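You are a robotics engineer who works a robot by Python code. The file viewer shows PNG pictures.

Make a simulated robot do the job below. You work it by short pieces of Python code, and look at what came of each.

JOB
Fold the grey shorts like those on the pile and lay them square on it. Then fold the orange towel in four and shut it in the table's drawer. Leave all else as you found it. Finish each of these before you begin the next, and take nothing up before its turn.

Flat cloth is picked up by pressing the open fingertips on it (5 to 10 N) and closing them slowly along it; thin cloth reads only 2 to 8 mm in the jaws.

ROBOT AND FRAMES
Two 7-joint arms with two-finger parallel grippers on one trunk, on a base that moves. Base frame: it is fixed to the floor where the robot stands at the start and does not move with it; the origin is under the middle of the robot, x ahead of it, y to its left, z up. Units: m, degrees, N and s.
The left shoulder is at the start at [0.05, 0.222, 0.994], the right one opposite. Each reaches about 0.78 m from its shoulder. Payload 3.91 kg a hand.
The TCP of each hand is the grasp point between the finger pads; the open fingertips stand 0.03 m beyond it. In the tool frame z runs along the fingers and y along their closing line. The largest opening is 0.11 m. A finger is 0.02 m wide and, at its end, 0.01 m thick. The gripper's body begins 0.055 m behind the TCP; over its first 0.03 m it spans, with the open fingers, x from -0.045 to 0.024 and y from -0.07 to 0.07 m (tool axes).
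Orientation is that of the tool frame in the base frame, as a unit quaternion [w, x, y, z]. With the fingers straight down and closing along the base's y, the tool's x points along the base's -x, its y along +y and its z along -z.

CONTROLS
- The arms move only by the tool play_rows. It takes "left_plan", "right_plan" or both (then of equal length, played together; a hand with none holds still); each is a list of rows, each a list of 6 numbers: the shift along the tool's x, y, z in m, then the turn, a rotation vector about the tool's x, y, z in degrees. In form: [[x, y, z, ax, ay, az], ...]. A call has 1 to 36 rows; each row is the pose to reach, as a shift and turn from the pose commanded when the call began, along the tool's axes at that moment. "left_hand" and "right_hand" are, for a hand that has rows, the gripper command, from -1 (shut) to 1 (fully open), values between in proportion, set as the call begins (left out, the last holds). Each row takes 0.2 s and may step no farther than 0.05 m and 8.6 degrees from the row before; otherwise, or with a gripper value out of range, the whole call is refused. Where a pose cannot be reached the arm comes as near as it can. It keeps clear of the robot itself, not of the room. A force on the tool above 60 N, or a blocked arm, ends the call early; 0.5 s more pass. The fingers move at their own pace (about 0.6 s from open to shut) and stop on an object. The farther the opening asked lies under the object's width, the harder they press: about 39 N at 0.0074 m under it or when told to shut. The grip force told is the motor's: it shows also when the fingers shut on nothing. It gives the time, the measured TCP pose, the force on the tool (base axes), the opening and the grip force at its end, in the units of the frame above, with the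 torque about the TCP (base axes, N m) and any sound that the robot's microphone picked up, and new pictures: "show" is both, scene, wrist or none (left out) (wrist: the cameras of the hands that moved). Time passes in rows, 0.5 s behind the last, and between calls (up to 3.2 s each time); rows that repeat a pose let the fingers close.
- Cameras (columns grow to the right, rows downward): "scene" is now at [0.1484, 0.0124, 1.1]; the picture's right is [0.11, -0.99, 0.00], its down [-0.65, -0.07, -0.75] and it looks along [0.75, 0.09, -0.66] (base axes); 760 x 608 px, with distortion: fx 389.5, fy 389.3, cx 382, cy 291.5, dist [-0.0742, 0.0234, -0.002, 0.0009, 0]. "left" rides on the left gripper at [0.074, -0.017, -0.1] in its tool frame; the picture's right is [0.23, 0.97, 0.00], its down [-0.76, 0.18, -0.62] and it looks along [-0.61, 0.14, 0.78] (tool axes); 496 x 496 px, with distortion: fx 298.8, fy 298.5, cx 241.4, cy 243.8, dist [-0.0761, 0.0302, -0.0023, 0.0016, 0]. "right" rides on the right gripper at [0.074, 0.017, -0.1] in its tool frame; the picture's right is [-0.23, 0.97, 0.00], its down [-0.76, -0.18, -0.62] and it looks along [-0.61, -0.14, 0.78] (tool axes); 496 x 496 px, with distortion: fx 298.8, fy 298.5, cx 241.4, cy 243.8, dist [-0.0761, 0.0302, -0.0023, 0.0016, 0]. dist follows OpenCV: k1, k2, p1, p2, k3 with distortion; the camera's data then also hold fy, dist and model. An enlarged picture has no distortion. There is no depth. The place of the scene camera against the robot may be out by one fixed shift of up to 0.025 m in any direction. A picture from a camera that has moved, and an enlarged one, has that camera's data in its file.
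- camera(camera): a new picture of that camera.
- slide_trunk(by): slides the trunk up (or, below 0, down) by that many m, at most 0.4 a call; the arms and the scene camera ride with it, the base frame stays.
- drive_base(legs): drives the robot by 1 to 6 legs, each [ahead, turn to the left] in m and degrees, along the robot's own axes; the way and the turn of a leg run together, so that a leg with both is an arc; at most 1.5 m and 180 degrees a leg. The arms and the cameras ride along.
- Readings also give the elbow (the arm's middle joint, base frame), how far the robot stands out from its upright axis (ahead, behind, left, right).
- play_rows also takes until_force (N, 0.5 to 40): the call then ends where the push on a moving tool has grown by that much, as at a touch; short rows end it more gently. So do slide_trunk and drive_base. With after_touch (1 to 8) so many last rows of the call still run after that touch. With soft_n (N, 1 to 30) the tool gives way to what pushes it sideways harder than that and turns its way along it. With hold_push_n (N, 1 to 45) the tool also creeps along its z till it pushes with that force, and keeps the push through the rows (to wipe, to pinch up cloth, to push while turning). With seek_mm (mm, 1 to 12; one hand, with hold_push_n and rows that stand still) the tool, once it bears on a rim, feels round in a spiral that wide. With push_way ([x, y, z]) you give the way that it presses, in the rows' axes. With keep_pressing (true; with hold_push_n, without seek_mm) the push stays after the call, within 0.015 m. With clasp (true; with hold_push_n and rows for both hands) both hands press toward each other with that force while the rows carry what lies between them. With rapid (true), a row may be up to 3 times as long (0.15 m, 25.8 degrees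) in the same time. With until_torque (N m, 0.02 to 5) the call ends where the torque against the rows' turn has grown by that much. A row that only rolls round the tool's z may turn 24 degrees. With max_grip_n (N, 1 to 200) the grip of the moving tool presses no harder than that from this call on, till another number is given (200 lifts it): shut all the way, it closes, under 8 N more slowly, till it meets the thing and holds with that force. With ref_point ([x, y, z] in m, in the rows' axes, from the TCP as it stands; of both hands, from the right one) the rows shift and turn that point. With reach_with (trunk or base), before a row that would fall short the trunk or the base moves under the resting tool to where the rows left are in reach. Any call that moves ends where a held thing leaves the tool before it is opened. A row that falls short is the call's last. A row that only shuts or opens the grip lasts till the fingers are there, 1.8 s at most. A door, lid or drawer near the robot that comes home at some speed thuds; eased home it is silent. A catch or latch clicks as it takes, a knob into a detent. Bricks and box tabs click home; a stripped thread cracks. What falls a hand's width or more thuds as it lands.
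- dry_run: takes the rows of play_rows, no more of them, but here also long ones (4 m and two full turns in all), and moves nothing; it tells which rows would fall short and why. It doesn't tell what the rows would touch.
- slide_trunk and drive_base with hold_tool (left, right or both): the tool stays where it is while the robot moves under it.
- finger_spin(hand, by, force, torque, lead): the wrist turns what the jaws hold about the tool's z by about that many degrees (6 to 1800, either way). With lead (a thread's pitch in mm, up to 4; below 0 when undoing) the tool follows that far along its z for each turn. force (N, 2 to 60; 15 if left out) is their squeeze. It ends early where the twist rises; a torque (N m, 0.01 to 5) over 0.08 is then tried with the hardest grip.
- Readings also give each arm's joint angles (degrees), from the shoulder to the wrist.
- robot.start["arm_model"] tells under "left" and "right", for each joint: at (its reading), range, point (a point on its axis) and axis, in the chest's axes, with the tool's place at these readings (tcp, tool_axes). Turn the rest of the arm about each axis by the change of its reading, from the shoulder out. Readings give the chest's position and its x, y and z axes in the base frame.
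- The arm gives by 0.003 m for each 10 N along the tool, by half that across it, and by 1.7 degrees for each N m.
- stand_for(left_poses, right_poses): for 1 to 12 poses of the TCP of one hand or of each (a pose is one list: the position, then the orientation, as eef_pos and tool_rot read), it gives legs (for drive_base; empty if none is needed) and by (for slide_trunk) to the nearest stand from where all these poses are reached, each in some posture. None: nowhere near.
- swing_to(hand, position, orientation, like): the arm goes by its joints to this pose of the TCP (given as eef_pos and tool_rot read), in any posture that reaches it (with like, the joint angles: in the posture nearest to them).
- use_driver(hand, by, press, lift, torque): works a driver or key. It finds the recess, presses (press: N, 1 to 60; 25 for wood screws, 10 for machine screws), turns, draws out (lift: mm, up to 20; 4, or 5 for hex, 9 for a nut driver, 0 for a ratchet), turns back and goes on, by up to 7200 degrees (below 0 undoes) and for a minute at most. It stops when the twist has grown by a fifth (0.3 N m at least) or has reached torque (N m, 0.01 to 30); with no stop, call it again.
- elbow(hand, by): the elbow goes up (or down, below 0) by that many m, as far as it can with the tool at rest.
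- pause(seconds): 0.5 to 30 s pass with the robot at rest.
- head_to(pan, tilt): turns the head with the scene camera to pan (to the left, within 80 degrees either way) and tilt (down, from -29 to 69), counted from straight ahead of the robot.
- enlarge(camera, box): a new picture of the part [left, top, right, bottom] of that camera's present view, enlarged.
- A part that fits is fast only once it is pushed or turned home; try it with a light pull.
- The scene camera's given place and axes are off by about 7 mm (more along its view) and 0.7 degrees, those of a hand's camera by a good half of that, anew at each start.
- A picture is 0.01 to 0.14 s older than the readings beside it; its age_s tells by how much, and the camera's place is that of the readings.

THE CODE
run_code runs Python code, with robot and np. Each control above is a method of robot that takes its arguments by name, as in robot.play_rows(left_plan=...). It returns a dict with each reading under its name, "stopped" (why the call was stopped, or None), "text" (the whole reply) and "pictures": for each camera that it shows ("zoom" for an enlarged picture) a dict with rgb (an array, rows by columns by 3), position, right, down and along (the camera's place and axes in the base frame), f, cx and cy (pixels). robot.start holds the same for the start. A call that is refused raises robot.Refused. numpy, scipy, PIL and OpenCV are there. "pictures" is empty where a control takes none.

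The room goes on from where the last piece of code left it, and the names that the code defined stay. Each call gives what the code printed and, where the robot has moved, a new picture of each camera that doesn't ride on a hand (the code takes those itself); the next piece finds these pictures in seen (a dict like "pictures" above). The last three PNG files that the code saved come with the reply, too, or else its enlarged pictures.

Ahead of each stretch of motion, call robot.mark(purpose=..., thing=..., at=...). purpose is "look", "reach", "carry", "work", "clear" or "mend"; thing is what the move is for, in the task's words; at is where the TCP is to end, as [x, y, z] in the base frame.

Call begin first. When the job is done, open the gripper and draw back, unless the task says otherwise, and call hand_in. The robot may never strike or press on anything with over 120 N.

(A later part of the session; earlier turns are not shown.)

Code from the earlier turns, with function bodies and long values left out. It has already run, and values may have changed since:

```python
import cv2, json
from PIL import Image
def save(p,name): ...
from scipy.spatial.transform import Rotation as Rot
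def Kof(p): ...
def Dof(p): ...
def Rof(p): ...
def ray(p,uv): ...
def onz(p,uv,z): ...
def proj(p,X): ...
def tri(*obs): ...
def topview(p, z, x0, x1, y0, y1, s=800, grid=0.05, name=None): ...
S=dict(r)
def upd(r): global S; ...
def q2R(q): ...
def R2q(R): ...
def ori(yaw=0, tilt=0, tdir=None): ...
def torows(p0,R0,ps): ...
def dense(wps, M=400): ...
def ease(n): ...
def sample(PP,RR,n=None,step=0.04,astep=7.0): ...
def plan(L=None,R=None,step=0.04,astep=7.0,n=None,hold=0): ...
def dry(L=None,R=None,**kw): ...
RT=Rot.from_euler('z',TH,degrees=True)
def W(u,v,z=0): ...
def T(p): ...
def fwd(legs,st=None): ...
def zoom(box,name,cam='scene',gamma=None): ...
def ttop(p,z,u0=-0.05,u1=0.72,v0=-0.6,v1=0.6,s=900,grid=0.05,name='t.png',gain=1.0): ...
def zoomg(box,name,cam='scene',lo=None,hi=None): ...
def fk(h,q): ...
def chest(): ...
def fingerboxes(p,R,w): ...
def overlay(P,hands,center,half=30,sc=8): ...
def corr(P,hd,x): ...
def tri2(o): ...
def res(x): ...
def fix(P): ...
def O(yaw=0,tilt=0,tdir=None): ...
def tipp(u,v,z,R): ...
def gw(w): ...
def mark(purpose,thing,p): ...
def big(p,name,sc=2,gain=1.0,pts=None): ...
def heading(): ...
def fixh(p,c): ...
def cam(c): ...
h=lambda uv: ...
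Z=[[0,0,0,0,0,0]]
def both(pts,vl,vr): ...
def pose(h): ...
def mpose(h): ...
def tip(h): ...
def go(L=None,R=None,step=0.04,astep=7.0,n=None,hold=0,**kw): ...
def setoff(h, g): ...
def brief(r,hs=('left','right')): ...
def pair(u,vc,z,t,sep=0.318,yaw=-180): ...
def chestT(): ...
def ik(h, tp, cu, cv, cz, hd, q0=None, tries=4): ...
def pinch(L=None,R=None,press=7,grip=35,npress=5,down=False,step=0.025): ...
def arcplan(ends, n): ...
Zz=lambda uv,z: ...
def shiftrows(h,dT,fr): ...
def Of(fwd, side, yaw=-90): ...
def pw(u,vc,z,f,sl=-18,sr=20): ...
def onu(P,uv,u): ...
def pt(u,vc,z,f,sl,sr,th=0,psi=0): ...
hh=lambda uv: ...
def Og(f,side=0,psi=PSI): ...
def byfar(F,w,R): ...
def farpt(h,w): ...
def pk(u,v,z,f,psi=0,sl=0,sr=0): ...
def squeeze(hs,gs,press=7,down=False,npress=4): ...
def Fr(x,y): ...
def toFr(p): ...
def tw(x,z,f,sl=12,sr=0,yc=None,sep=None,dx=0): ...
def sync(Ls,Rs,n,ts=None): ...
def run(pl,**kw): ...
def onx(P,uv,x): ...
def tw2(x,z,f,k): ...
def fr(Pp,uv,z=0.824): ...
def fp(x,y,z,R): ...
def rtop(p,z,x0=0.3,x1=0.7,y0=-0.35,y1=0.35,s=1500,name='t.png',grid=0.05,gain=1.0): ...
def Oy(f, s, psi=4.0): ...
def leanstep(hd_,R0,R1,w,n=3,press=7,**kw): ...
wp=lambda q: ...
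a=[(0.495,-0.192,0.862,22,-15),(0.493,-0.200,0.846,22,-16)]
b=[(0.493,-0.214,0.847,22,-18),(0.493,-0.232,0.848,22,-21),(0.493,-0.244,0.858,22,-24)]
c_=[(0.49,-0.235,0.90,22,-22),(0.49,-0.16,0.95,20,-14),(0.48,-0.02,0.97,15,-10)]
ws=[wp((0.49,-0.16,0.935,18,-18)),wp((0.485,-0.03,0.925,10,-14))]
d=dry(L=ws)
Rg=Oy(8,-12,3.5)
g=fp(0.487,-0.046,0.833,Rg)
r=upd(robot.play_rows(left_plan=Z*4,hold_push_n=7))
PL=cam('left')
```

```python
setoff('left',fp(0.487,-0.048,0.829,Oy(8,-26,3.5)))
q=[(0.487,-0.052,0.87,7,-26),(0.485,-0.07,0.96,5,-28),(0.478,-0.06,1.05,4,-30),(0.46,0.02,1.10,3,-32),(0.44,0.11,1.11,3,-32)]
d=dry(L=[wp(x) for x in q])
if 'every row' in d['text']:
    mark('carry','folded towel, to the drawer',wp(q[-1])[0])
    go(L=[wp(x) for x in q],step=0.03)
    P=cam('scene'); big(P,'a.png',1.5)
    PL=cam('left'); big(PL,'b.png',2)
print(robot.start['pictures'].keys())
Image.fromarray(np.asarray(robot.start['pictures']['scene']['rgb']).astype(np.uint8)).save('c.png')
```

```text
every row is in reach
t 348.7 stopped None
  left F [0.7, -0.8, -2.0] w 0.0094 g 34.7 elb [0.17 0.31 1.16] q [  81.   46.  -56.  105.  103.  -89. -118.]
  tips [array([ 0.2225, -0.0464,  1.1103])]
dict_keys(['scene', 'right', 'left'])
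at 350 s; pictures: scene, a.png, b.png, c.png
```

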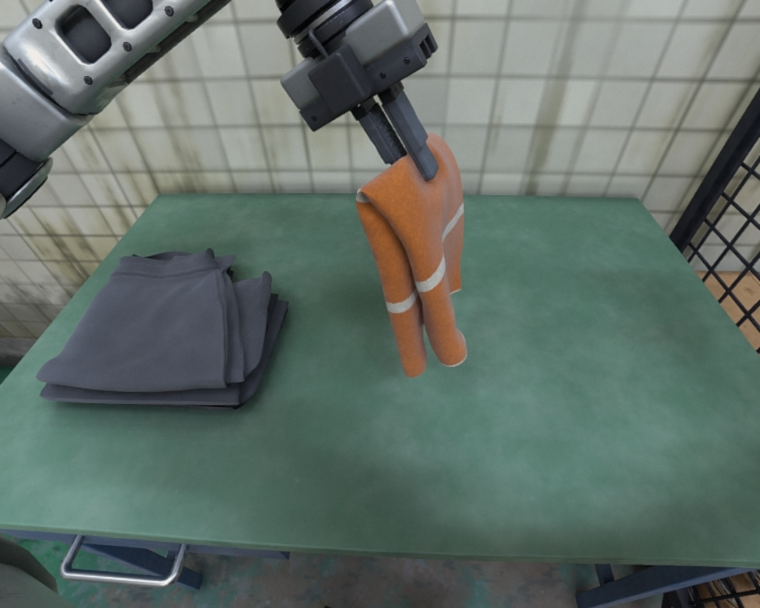

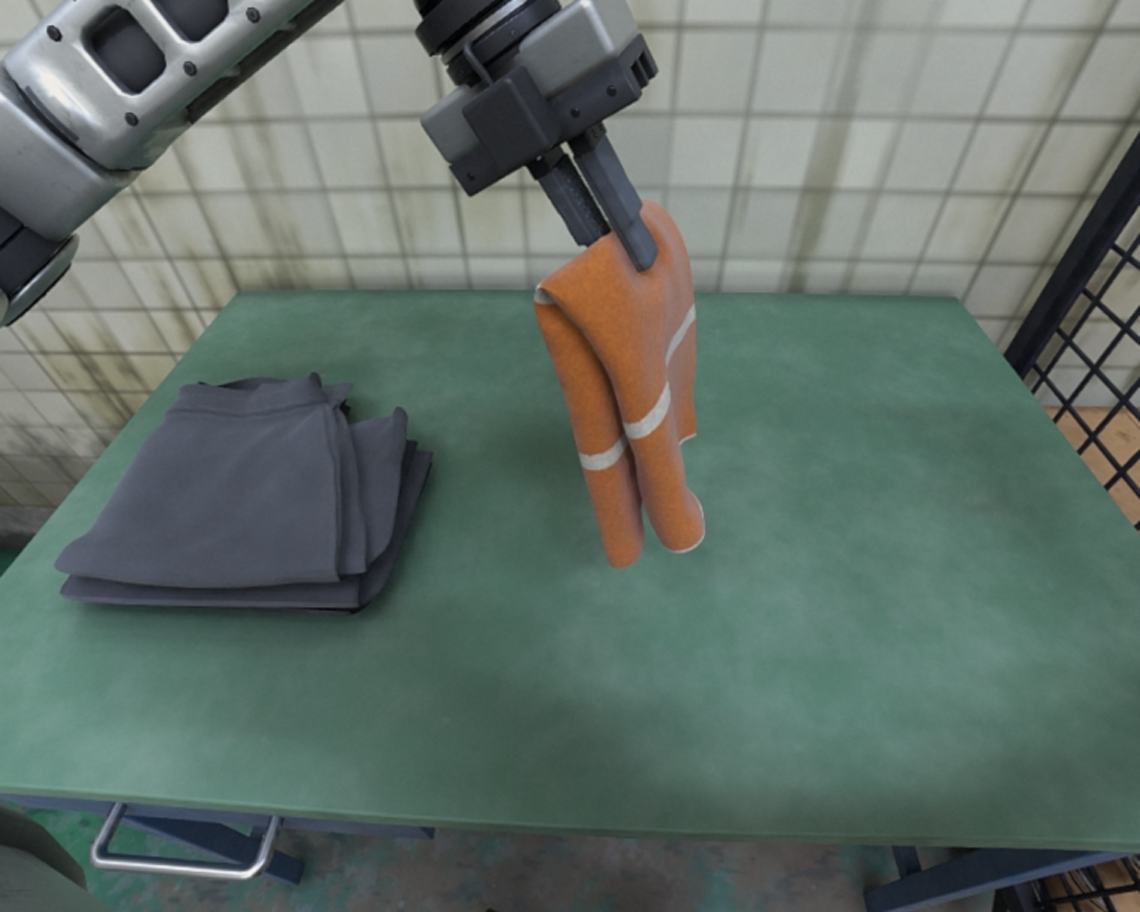

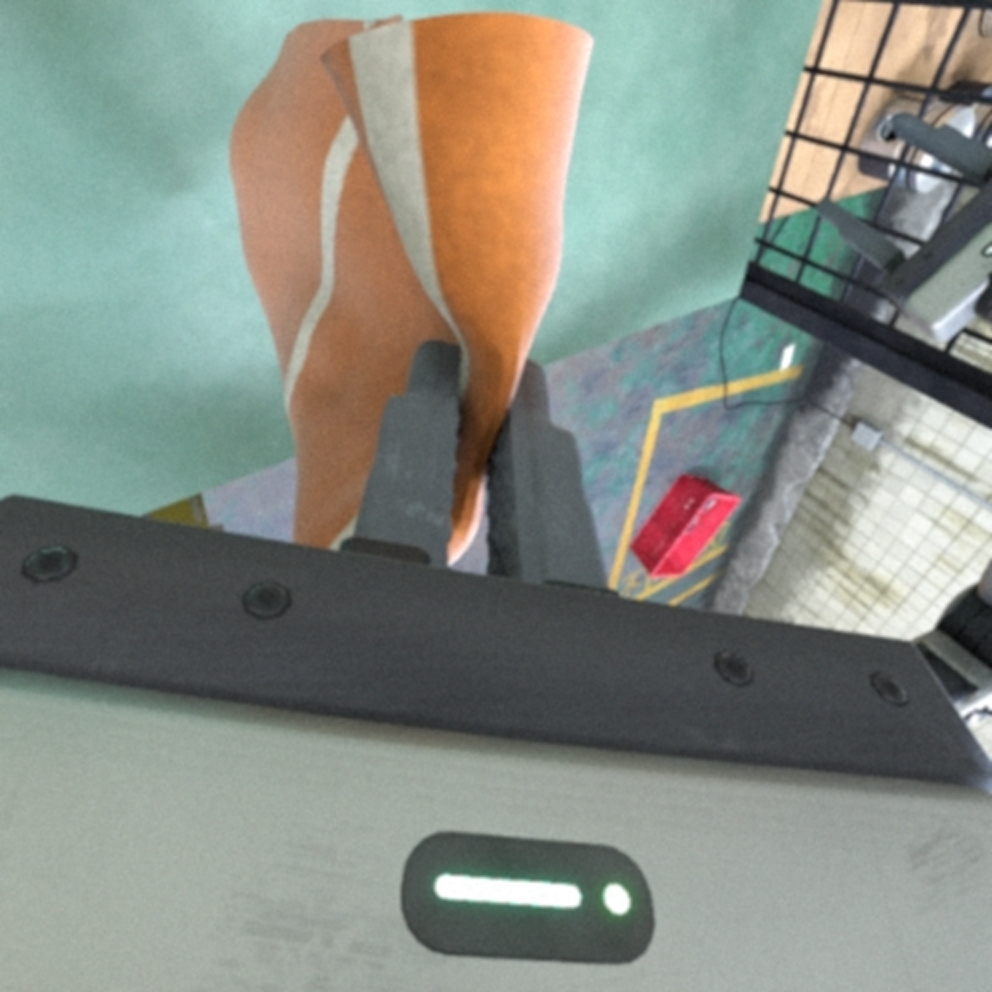

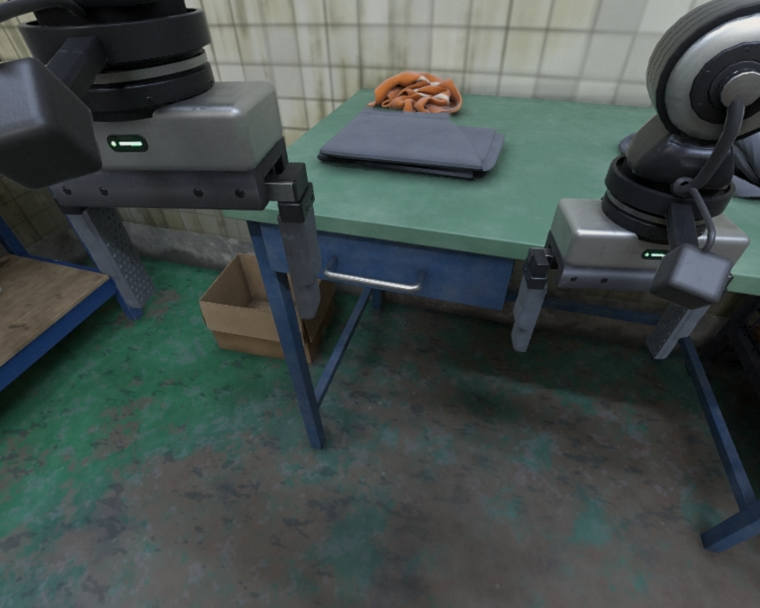

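```python
def Ot(f,s,yaw=-180): return RT*Rot.from_euler('y',-f,degrees=True)*Rot.from_euler('x',s,degrees=True)*ori(yaw)
for (cu,cv,hd) in [(-0.623,0.148,13),(-0.623,0.148,22),(-0.64,0.155,20)]:
  for cz in (1.19,1.08):
    out=[]
    for u in (-0.05,-0.18,-0.32):
        e,q,pts=ik('right',tipp(u,0.265,0.745,Of(30,10)),cu,cv,cz,hd); out.append((round(e),np.round(q).astype(int).tolist()))
    print(cu,cv,hd,cz,'R',out)
    out=[]
    for (v,z,s) in [(0.10,0.97,-25),(0.25,0.88,-15),(0.39,0.74,-10),(0.42,0.74,0)]:
        e,q,pts=ik('left',tipp(-0.13,v,z,Ot(3,s)),cu,cv,cz,hd); out.append((round(e),np.round(q).astype(int).tolist()))
    print('      L',out)
```

```text
-0.623 0.148 13 1.19 R [(0, [70, 5, -113, 59, -132, 45, 2]), (0, [75, 5, -124, 88, -144, 59, 33]), (0, [71, -4, -129, 103, -150, 78, 53])]
      L [(0, [78, -3, -76, 64, 86, -77, -130]), (0, [71, 14, -79, 72, 80, -77, -138]), (0, [60, 20, -81, 54, 77, -66, -161]), (0, [62, 20, -84, 56, 69, -69, -155])]
-0.623 0.148 13 1.08 R [(0, [83, 12, -109, 76, -125, 56, 2]), (0, [85, 12, -113, 103, -135, 70, 27]), (0, [82, -1, -116, 118, -138, 87, 50])]
      L [(0, [93, -4, -76, 61, 99, -82, -128]), (0, [82, 15, -74, 75, 87, -88, -134]), (0, [69, 27, -78, 70, 79, -78, -153]), (0, [70, 27, -80, 71, 72, -82, -149])]
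-0.623 0.148 22 1.19 R [(0, [71, 19, -112, 71, -138, 49, 12]), (0, [74, 16, -123, 96, -148, 63, 39]), (0, [69, 4, -127, 108, -152, 83, 57])]
      L [(0, [81, -18, -79, 49, 92, -75, -139]), (0, [73, -1, -81, 58, 82, -77, -146]), (2, [67, 3, -95, 36, 90, -62, -170]), (0, [65, 2, -88, 36, 73, -67, -166])]
-0.623 0.148 22 1.08 R [(0, [83, 25, -108, 87, -130, 60, 8]), (0, [84, 23, -113, 110, -138, 74, 32]), (0, [82, 6, -117, 124, -138, 92, 56])]
      L [(0, [94, -20, -74, 45, 99, -84, -138]), (0, [84, 0, -76, 62, 88, -87, -142]), (0, [72, 12, -81, 56, 81, -78, -160]), (0, [74, 11, -86, 57, 75, -80, -156])]
-0.64 0.155 20 1.19 R [(0, [71, 16, -112, 66, -135, 46, 6]), (0, [76, 15, -125, 93, -146, 59, 37]), (0, [65, 9, -122, 107, -156, 83, 49])]
      L [(0, [82, -20, -77, 42, 91, -76, -142]), (0, [74, -2, -81, 53, 82, -77, -148]), (6, [67, 2, -94, 33, 90, -62, -170]), (0, [65, 0, -88, 29, 75, -67, -168])]
-0.64 0.155 20 1.08 R [(0, [83, 23, -108, 82, -127, 57, 4]), (0, [86, 22, -114, 107, -136, 70, 29]), (0, [82, 9, -116, 123, -140, 89, 52])]
      L [(0, [99, -21, -83, 37, 110, -81, -142]), (0, [84, -1, -76, 57, 87, -87, -144]), (0, [72, 11, -80, 52, 81, -78, -161]), (0, [75, 10, -85, 53, 76, -80, -157])]
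at 350 s; pictures: none, as the robot has not moved
```

```python
mark('carry','folded towel, to the drawer',W(-0.22,0.35,1.11))
r=upd(robot.drive_base(legs=[[-0.42,0],[0,33]])); brief(r); print(chestT(),tip('left'),tip('right'))
r=upd(robot.head_to(pan=-3,tilt=50))
P=cam('scene'); big(P,'a.png',1.5,1.2)
```

```text
t 354.2 stopped stopped in leg 2: the robot was blocked (base on something outside, behind, 0.04 m up); the commanded pose is now the measured one
  left F [-0.8, -0.7, -1.5] w 0.0094 g 34.9 elb [-0.21  0.45  1.16] q [  80.   46.  -56.  104.  103.  -89. -118.]
  right F [-0.5, 1.7, 0.5] w 0.0554 g 0.1 elb [-0.55 -0.36  1.22] q [ 102.   53. -110.   91.  -90.   70.  -37.]
  >> stops so far: 1
  >> stopped in leg 2: the robot was blocked (base on something outside, behind, 0.04 m up); the commanded pose is now the measured one
(array([-0.6143,  0.1455,  1.19  ]), np.float64(-20.98234375731517)) [-0.163   0.0896  1.1097] [-0.2279 -0.3238  0.9602]
at 356 s; pictures: scene, a.png
```

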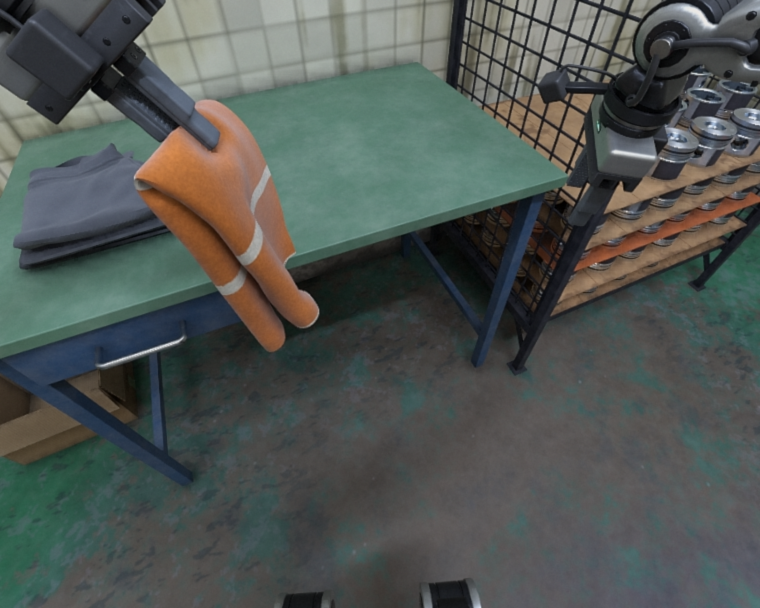

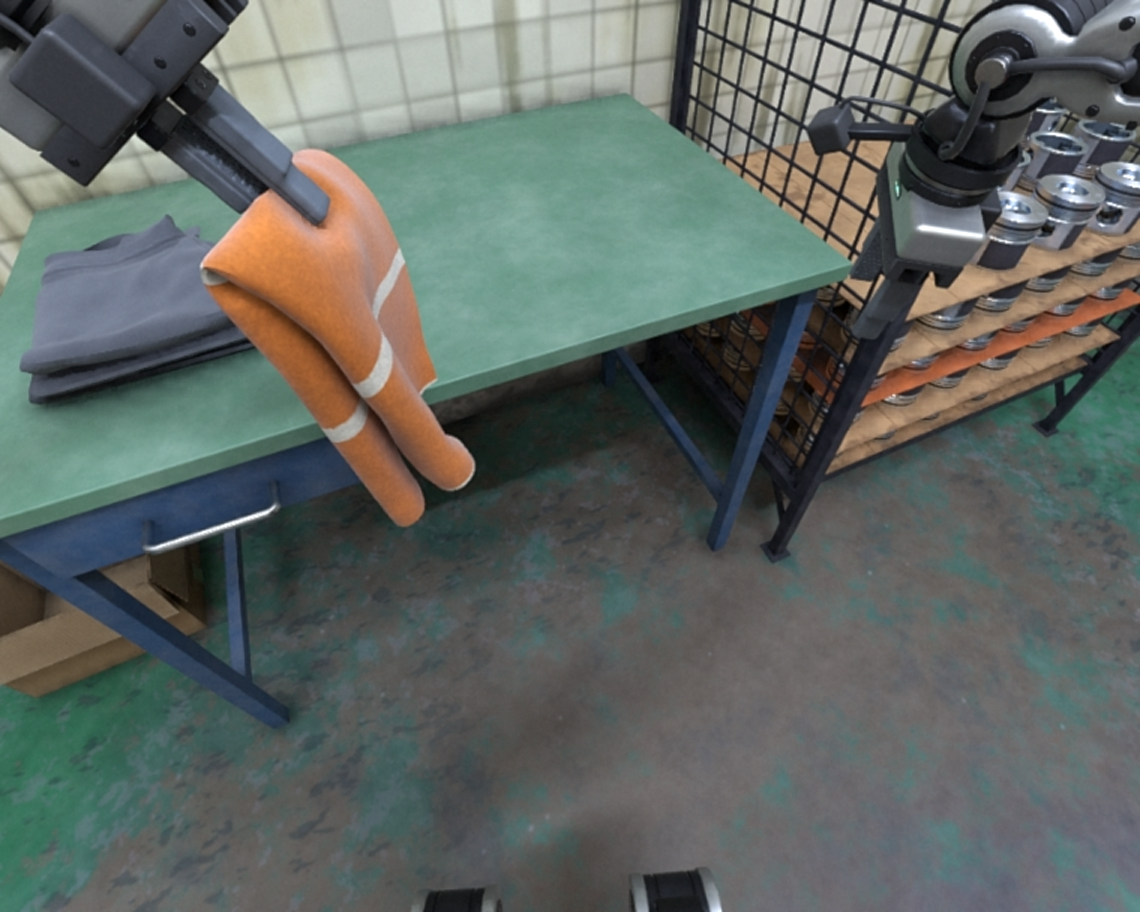

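```python
PL=cam('left'); PR=cam('right'); big(PL,'a.png',2); big(PR,'b.png',2)
print(r['text'])
print(robot.start['text'][:1500] if 'text' in robot.start else robot.start.keys())
a=np.hstack([np.asarray(robot.start['pictures'][k]['rgb']) for k in('left','right')]).astype(np.uint8); Image.fromarray(a).save('c.png')
```

```text
clock: 355.7
left_eef_pos: [0.4117, -0.113, 1.1355]
left_tool_rot: [0.269, 0.936, -0.224, -0.04]
left_ft_force: [-0.6, -0.7, -1.6]
left_wrist_torque: [0.22, -0.16, 0.11]
left_gripper_width: 0.0094
left_grip_force: 34.9
left_joint angles: [80.4, 46.0, -56.3, 104.3, 103.2, -88.6, -117.9]
left_elbow: [0.411, 0.233, 1.164]
right_eef_pos: [0.2732, -0.5233, 0.9896]
right_tool_rot: [0.084, 0.918, 0.381, 0.066]
right_ft_force: [0.6, 1.4, 0.3]
right_wrist_torque: [-0.33, -0.08, 0.03]
right_gripper_width: 0.0554
right_grip_force: 0.2
right_joint angles: [102.1, 53.4, -109.9, 91.0, -90.4, 69.9, -37.1]
right_elbow: [-0.046, -0.513, 1.224]
trunk travel left (down, up): [-0.432, 0.05]
robot x, y, heading: [-0.0315, -0.0052, -29.3]
stands out: [0.57, 0.29, 0.5, 0.52]
chest position: [-0.0317, -0.0038, 1.19]
chest axes: [[0.8688, -0.4952, 0.0], [0.4952, 0.8688, 0.0], [0.0001, 0.0, 1.0]]
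head pan, tilt: [-2.9, 50.0]
stops so far: 1
clock: 0.0
left_eef_pos: [0.3145, 0.134, 0.9522]
left_tool_rot: [0.0, -0.001, 1.0, 0.0]
left_ft_force: [0.0, 0.0, 0.0]
left_wrist_torque: [0.0, 0.0, 0.0]
left_gripper_width: 0.11
left_grip_force: 0.0
left_joint angles: [115.3, 43.5, -85.5, 122.7, 117.5, -97.9, 82.0]
left_elbow: [0.257, 0.413, 1.093]
right_eef_pos: [0.375, -0.1497, 0.8635]
right_tool_rot: [0.0, 0.001, 1.0, 0.0]
right_ft_force: [0.0, 0.0, 0.0]
right_wrist_torque: [0.0, 0.0, 0.0]
right_gripper_width: 0.11
right_grip_force: 0.1
right_joint angles: [99.1, 44.9, -88.5, 117.4, -80.6, 94.0, -107.0]
right_elbow: [0.272, -0.418, 1.03]
trunk travel left (down, up): [-0.236, 0.247]
robot x, y, heading: [-0.0041, -0.003, 0.0]
stands out: [0.42, 0.29, 0.47, 0.48]
chest position: [-0.0, 0.0, 0.9938]
chest axes: [[1.0, 0.0, 0.0], [0.0, 1.0, 0.0], [0.0, 0.0, 1.0]]
head pan, tilt: [6.5, 41.2]
at 358 s; pictures: a.png, b.png, c.png
```

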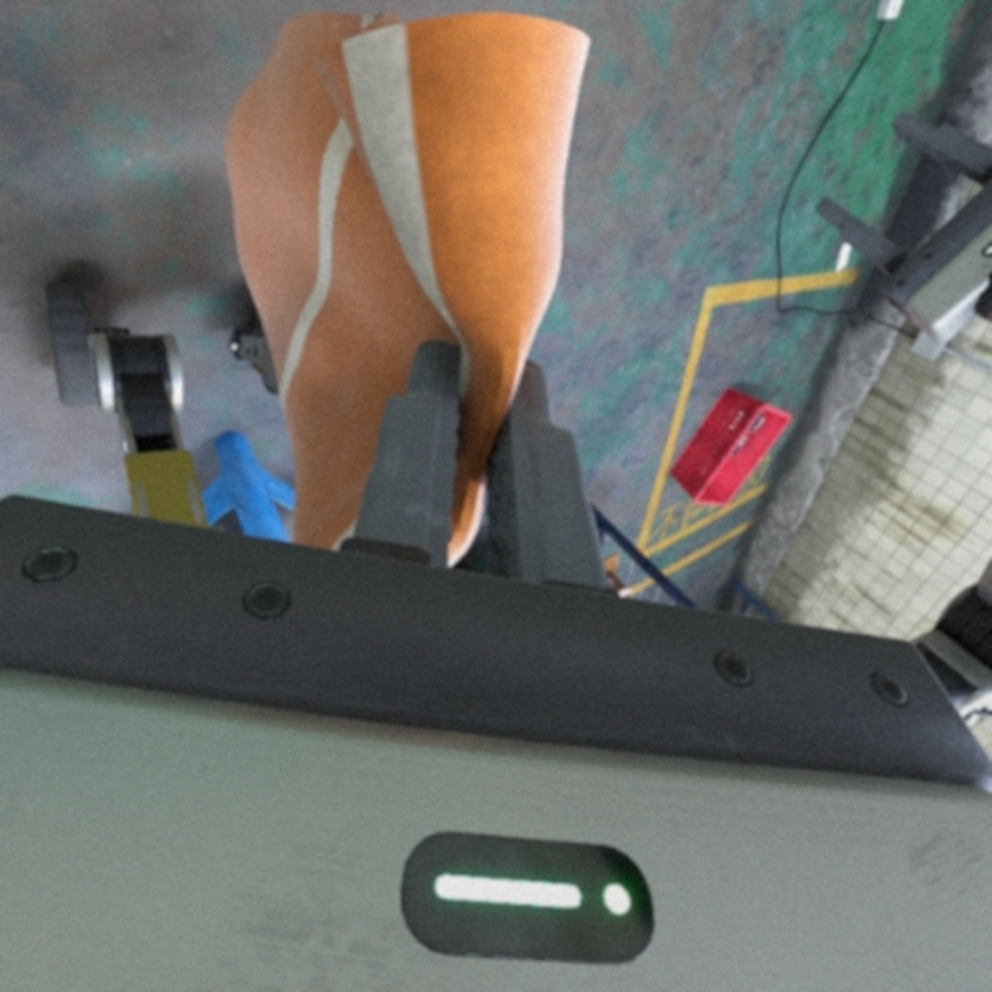

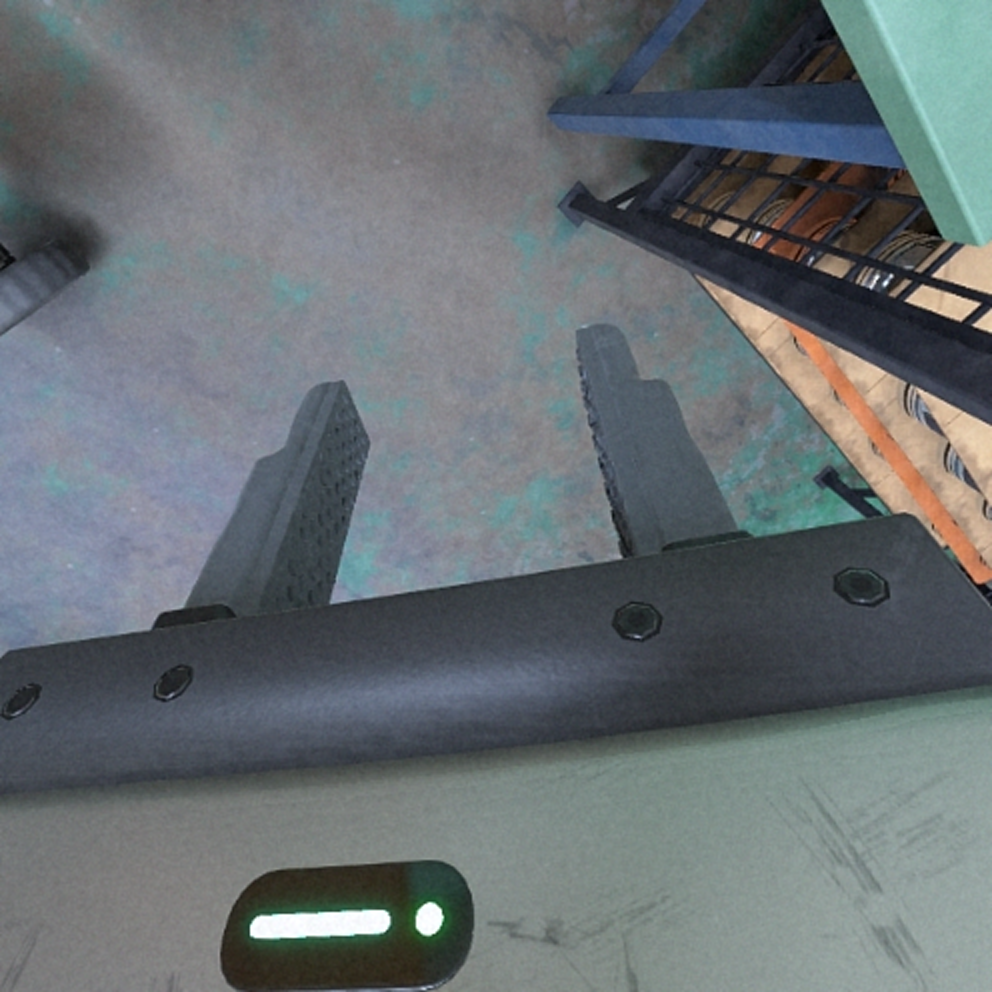

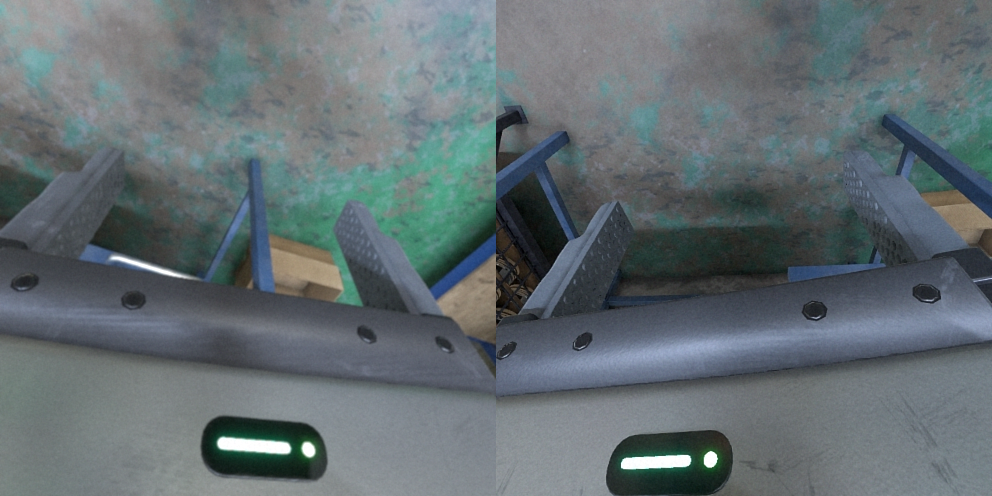

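```python
z=zoom([60,180,180,300],'a.png','left')
z2=zoom([0,110,200,310],'b.png','left')
c,A=chest()
for uv in [(228,432),(245,480),(207,495),(293,490),(270,540),(75,400),(70,285)]:
    for zz in (0.0,0.05,0.1):
        X=onz(PL,h(uv),zz); print(uv,zz,np.round(A.inv().apply(X-c)[:2],3) if hasattr(A,'inv') else None,np.round(X[:2],3),end=' | ')
    print()
```

```text
(228, 432) 0.0 None [-0.33   0.045] | (228, 432) 0.05 None [-0.296  0.039] | (228, 432) 0.1 None [-0.262  0.034] | 
(245, 480) 0.0 None [-0.476  0.078] | (245, 480) 0.05 None [-0.436  0.071] | (245, 480) 0.1 None [-0.396  0.065] | 
(207, 495) 0.0 None [-0.46   0.172] | (207, 495) 0.05 None [-0.42   0.161] | (207, 495) 0.1 None [-0.381  0.151] | 
(293, 490) 0.0 None [-0.582 -0.006] | (293, 490) 0.05 None [-0.538 -0.009] | (293, 490) 0.1 None [-0.493 -0.012] | 
(270, 540) 0.0 None [-0.699  0.12 ] | (270, 540) 0.05 None [-0.65   0.112] | (270, 540) 0.1 None [-0.6    0.103] | 
(75, 400) 0.0 None [-0.098  0.25 ] | (75, 400) 0.05 None [-0.073  0.237] | (75, 400) 0.1 None [-0.049  0.223] | 
(70, 285) 0.0 None [0.095 0.123] | (70, 285) 0.05 None [0.112 0.115] | (70, 285) 0.1 None [0.128 0.106] |
at 358 s; pictures: a.png, b.png
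```

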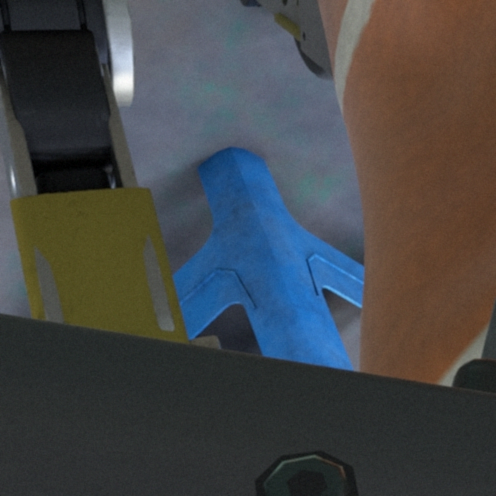

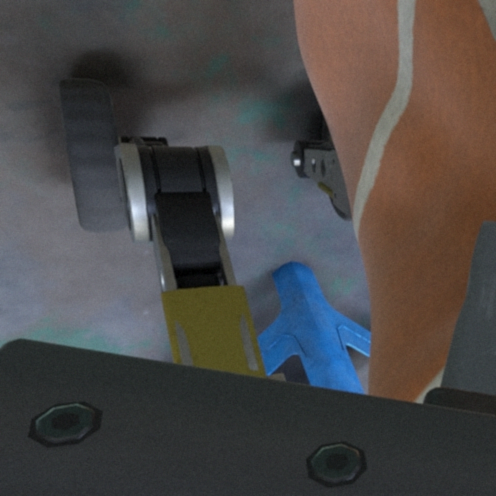

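```python
cu,cv,hd=-0.55,0.123,14
out=[]
for u in (-0.05,-0.18,-0.30):
    e,q,pts=ik('right',tipp(u,0.25,0.745,Of(25,15)),cu,cv,1.19,hd); out.append((round(e),np.round(q).astype(int).tolist()))
print(out)
out=[]
for (v,z,s) in [(0.10,0.97,-25),(0.25,0.88,-15),(0.39,0.74,-10),(0.42,0.74,0)]:
    e,q,pts=ik('left',tipp(-0.13,v,z,Ot(3,s)),cu,cv,1.19,hd); out.append((round(e),np.round(q).astype(int).tolist()))
print(out)
PLb=PL
mark('mend','base: clear the stand behind, then face the drawer',W(-0.15,0.33,1.11))
r=upd(robot.drive_base(legs=[[0.06,0],[0.01,35]])); brief(r); print(chestT(),tip('left'),tip('right'))
P=cam('scene'); big(P,'a.png',1.5,1.2); PL=cam('left'); big(PL,'b.png',2)
```

```text
[(0, [74, 10, -118, 77, -135, 45, 17]), (0, [74, 6, -125, 99, -148, 61, 43]), (0, [63, -1, -124, 108, -156, 80, 52])]
[(0, [75, 8, -76, 89, 83, -77, -116]), (0, [68, 26, -79, 94, 77, -79, -129]), (0, [55, 35, -80, 78, 72, -66, -153]), (0, [59, 35, -87, 79, 66, -69, -146])]
t 361.3 stopped None
  left F [-0.7, -0.7, -0.7] w 0.0094 g 34.5 elb [-0.39  0.6   1.16] q [  80.   46.  -56.  104.  103.  -89. -118.]
  right F [0.5, 1.2, -0.1] w 0.0554 g 0.0 elb [-0.21 -0.26  1.22] q [ 102.   53. -110.   91.  -90.   70.  -37.]
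  >> stops so far: 1
(array([-0.5485,  0.1228,  1.19  ]), np.float64(13.915177346782606)) [-0.1466  0.3353  1.1096] [ 0.0371 -0.041   0.9602]
at 362 s; pictures: scene, a.png, b.png
```

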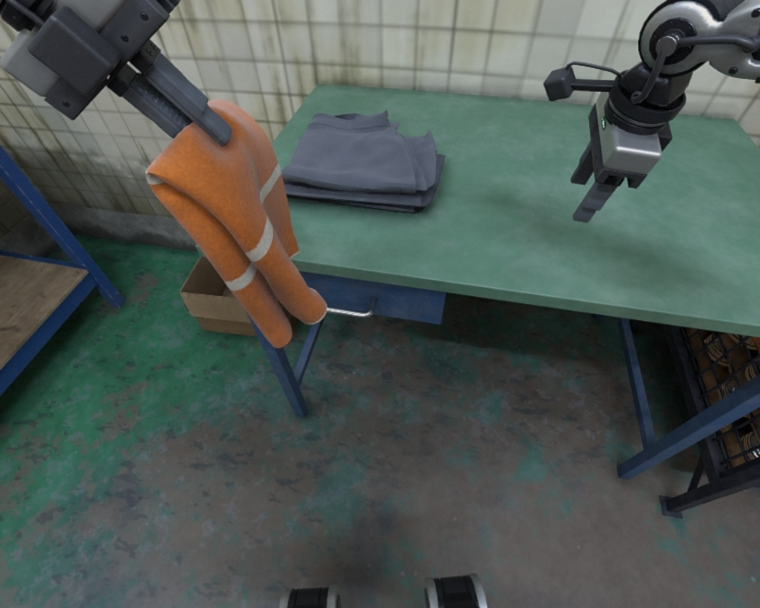

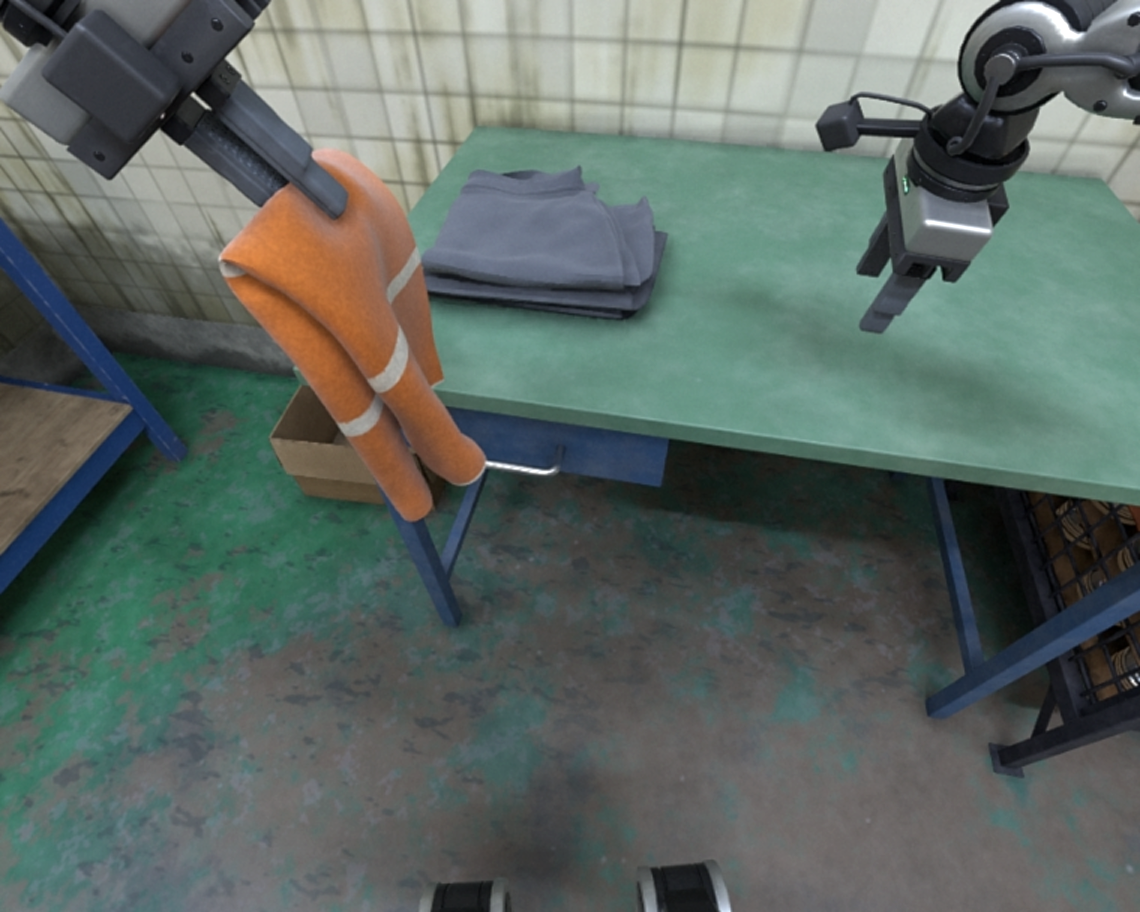

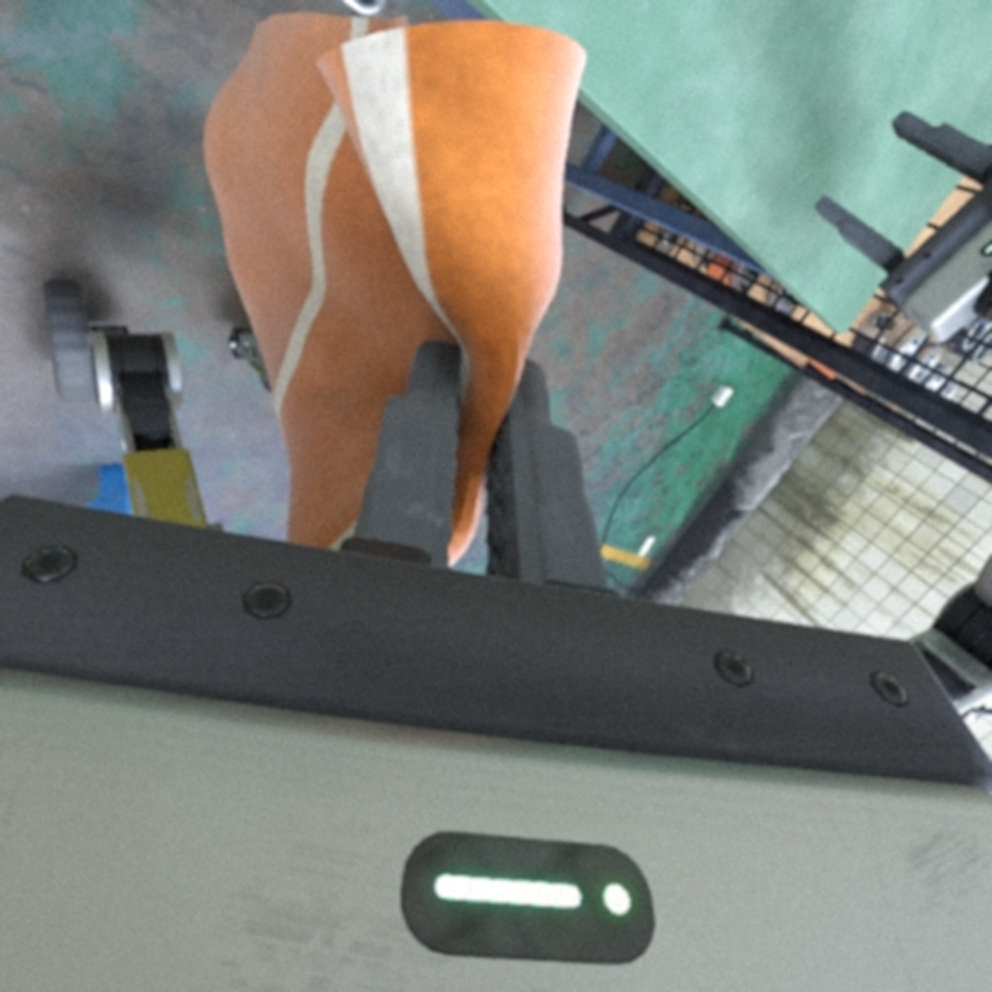

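```python
P0=fix(robot.start['pictures']['scene'])
zz=zoom([300,250,470,386],'a.png',gamma=0.7)
im=np.asarray(P0['rgb'])[210:330,250:530]; Image.fromarray(np.clip(cv2.resize(im.astype(np.uint8),None,fx=4,fy=4,interpolation=cv2.INTER_CUBIC)*1.5,0,255).astype(np.uint8)).save('b.png')
for n,a,b in [('bend',(417,288),(370,314)),('root',(422,272),(374,298)),('corner',(504,309),(441,324))]:
    X,e=tri2([(P0,np.array(a,float)),(P,np.array(b,float))]); print(n,T(X),e)
for uv in [(330,268),(450,280),(600,299),(750,323)]: print(T(onz(P,np.array(uv,float),0.8195)))
```

```text
bend [-0.03    0.2396  0.735 ] [ 0.4779  0.1602 -0.3912 -0.1176]
root [0.0033 0.2387 0.7388] [ 0.349   0.1177 -0.2867 -0.0897]
corner [-0.0057  0.1134  0.7   ] [-0.5343 -0.2682  0.4347  0.209 ]
[-0.0112  0.3058  0.8195]
[-0.0051  0.1125  0.8195]
[-0.0059 -0.1171  0.8195]
[-0.0168 -0.3343  0.8195]
at 365 s; pictures: a.png, b.png
```

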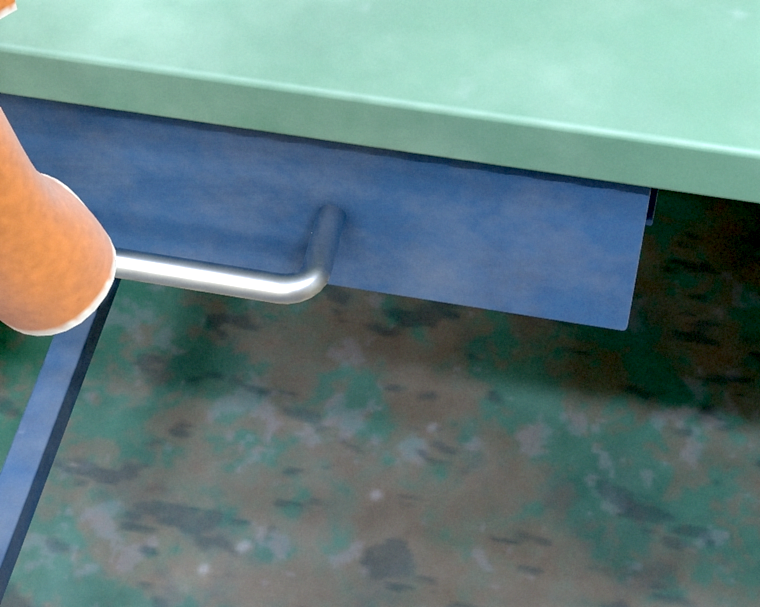

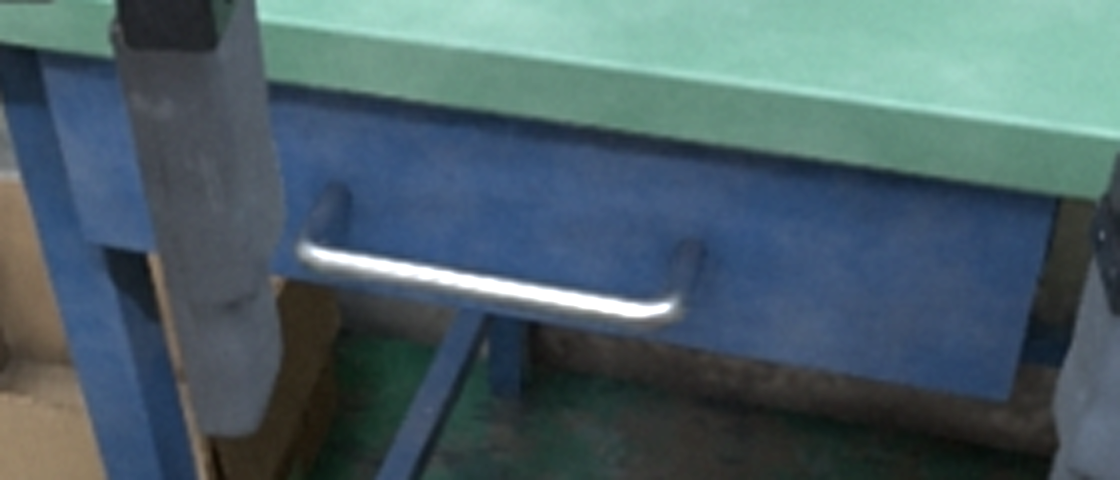

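```python
B=np.array([-0.038,0.285,0.738]); Rh=Of(45,10)
def onbar(B,R,back):  # tips 'back' short of the bar (negative: beyond it)
    return tipp(*(np.array(B)-back*RT.inv().apply(R.apply([0,0,1]))),R)
Lw=[tipp(-0.145,0.43,1.10,Ot(3,-26,-171)),tipp(-0.14,0.53,1.07,Ot(3,-20))]
Rw=[tipp(-0.09,0.10,0.89,Of(30,8,-90)),onbar(B,Rh,0.07)]
pl=sync(Lw,Rw,14); d=robot.dry_run(**pl); print(d['text'])
d2=dry(R=Rw+[onbar(B,Rh,-0.015),onbar(B+[-0.12,0,0],Of(33,12),-0.015),onbar(B+[-0.25,0,0],Of(18,15),-0.015)])
if 'every row' in d['text']:
    mark('reach','drawer handle',onbar(B,Rh,-0.015)[0])
    run(pl,right_hand=gw(0.032))
    PR=cam('right'); P=cam('scene')
    big(PR,'a.png',2,1.2,[W(*B)[None],np.array([W(B[0],0.24,B[2]),W(B[0],0.37,B[2])])]); big(P,'b.png',1.5,1.2)
```

```text
every row is in reach
every row is in reach
t 367.8 stopped None
  left F [-0.1, 0.4, -0.4] w 0.0094 g 34.4 elb [-0.42  0.62  1.17] q [  81.   53.  -59.   77.   99. -106. -167.]
  right F [-1.2, 0.9, 0.2] w 0.0324 g 0.1 elb [-0.18 -0.01  1.08] q [  70.    3. -117.   87. -160.   74.   33.]
  >> stops so far: 1
  tips [array([-0.1405,  0.5303,  1.07  ]), array([-0.0871,  0.2728,  0.7859])]
at 368 s; pictures: scene, a.png, b.png
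```

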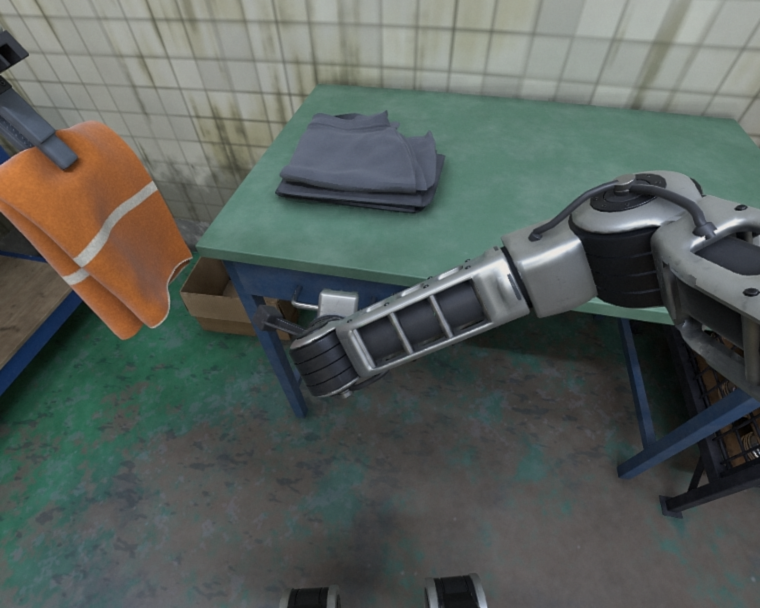

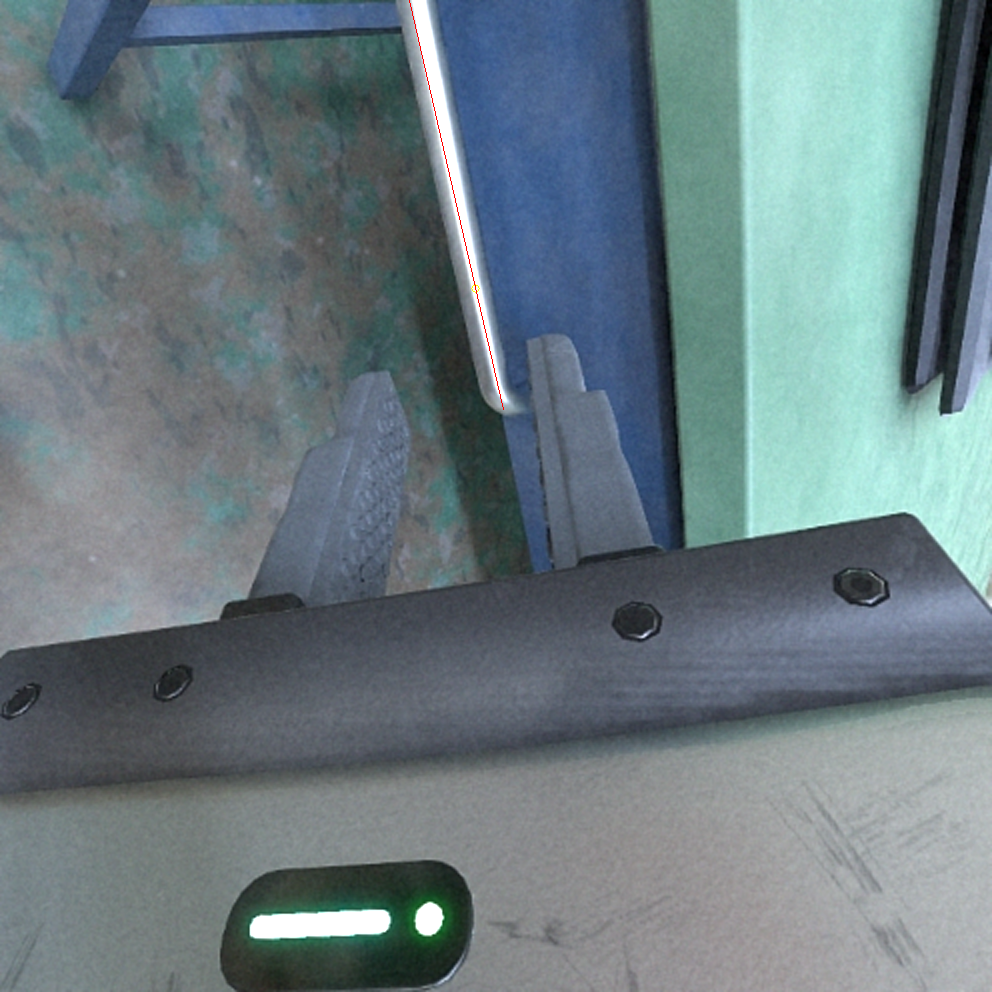

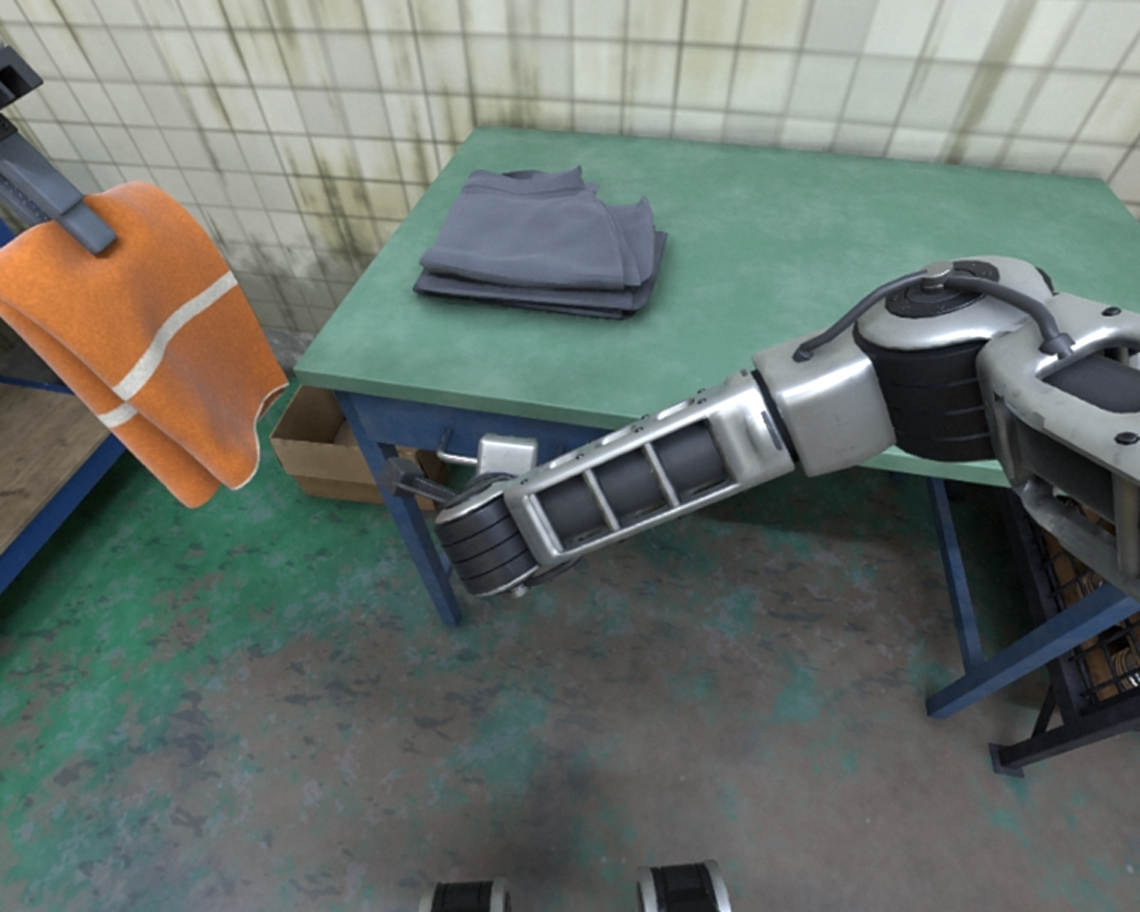

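```python
X,e=tri2([(P,np.array([369.,314.5])),(PR,h((500,402))),(P0,np.array([417.,288.]))]); print('bend',T(X),e)
X,e=tri2([(P,np.array([369.,314.5])),(PR,h((500,402)))]); print('bend',T(X),e)
for uv in [(742,10),(748,520)]: print('top edge',T(onz(PR,h(uv),0.8195)))
for uv in [(418,2),(455,200),(490,370)]: print('bar',T(onz(PR,h(uv),0.738)),T(onz(PR,h(uv),0.745)))
for uv in [(505,420),(532,570)]: print('front low',T(onz(PR,h(uv),0.70)))
zz=zoom([170,0,370,200],'a.png','right',gamma=0.8)
```

```text
bend [-0.0329  0.2403  0.7352] [-0.1721  0.496   4.5448 -0.1663 -0.4241  1.2512]
bend [-0.0321  0.2403  0.7328] [-0.0171  0.9974  2.5724 -1.0569]
top edge [-0.008   0.3395  0.8195]
top edge [-0.0133  0.1996  0.8195]
bar [-0.035   0.3671  0.738 ] [-0.041  0.365  0.745]
bar [-0.038   0.3134  0.738 ] [-0.0439  0.3136  0.745 ]
bar [-0.0399  0.256   0.738 ] [-0.0456  0.2588  0.745 ]
front low [-0.0064  0.2159  0.7   ]
front low [-0.0112  0.1311  0.7   ]
at 371 s; pictures: a.png
```

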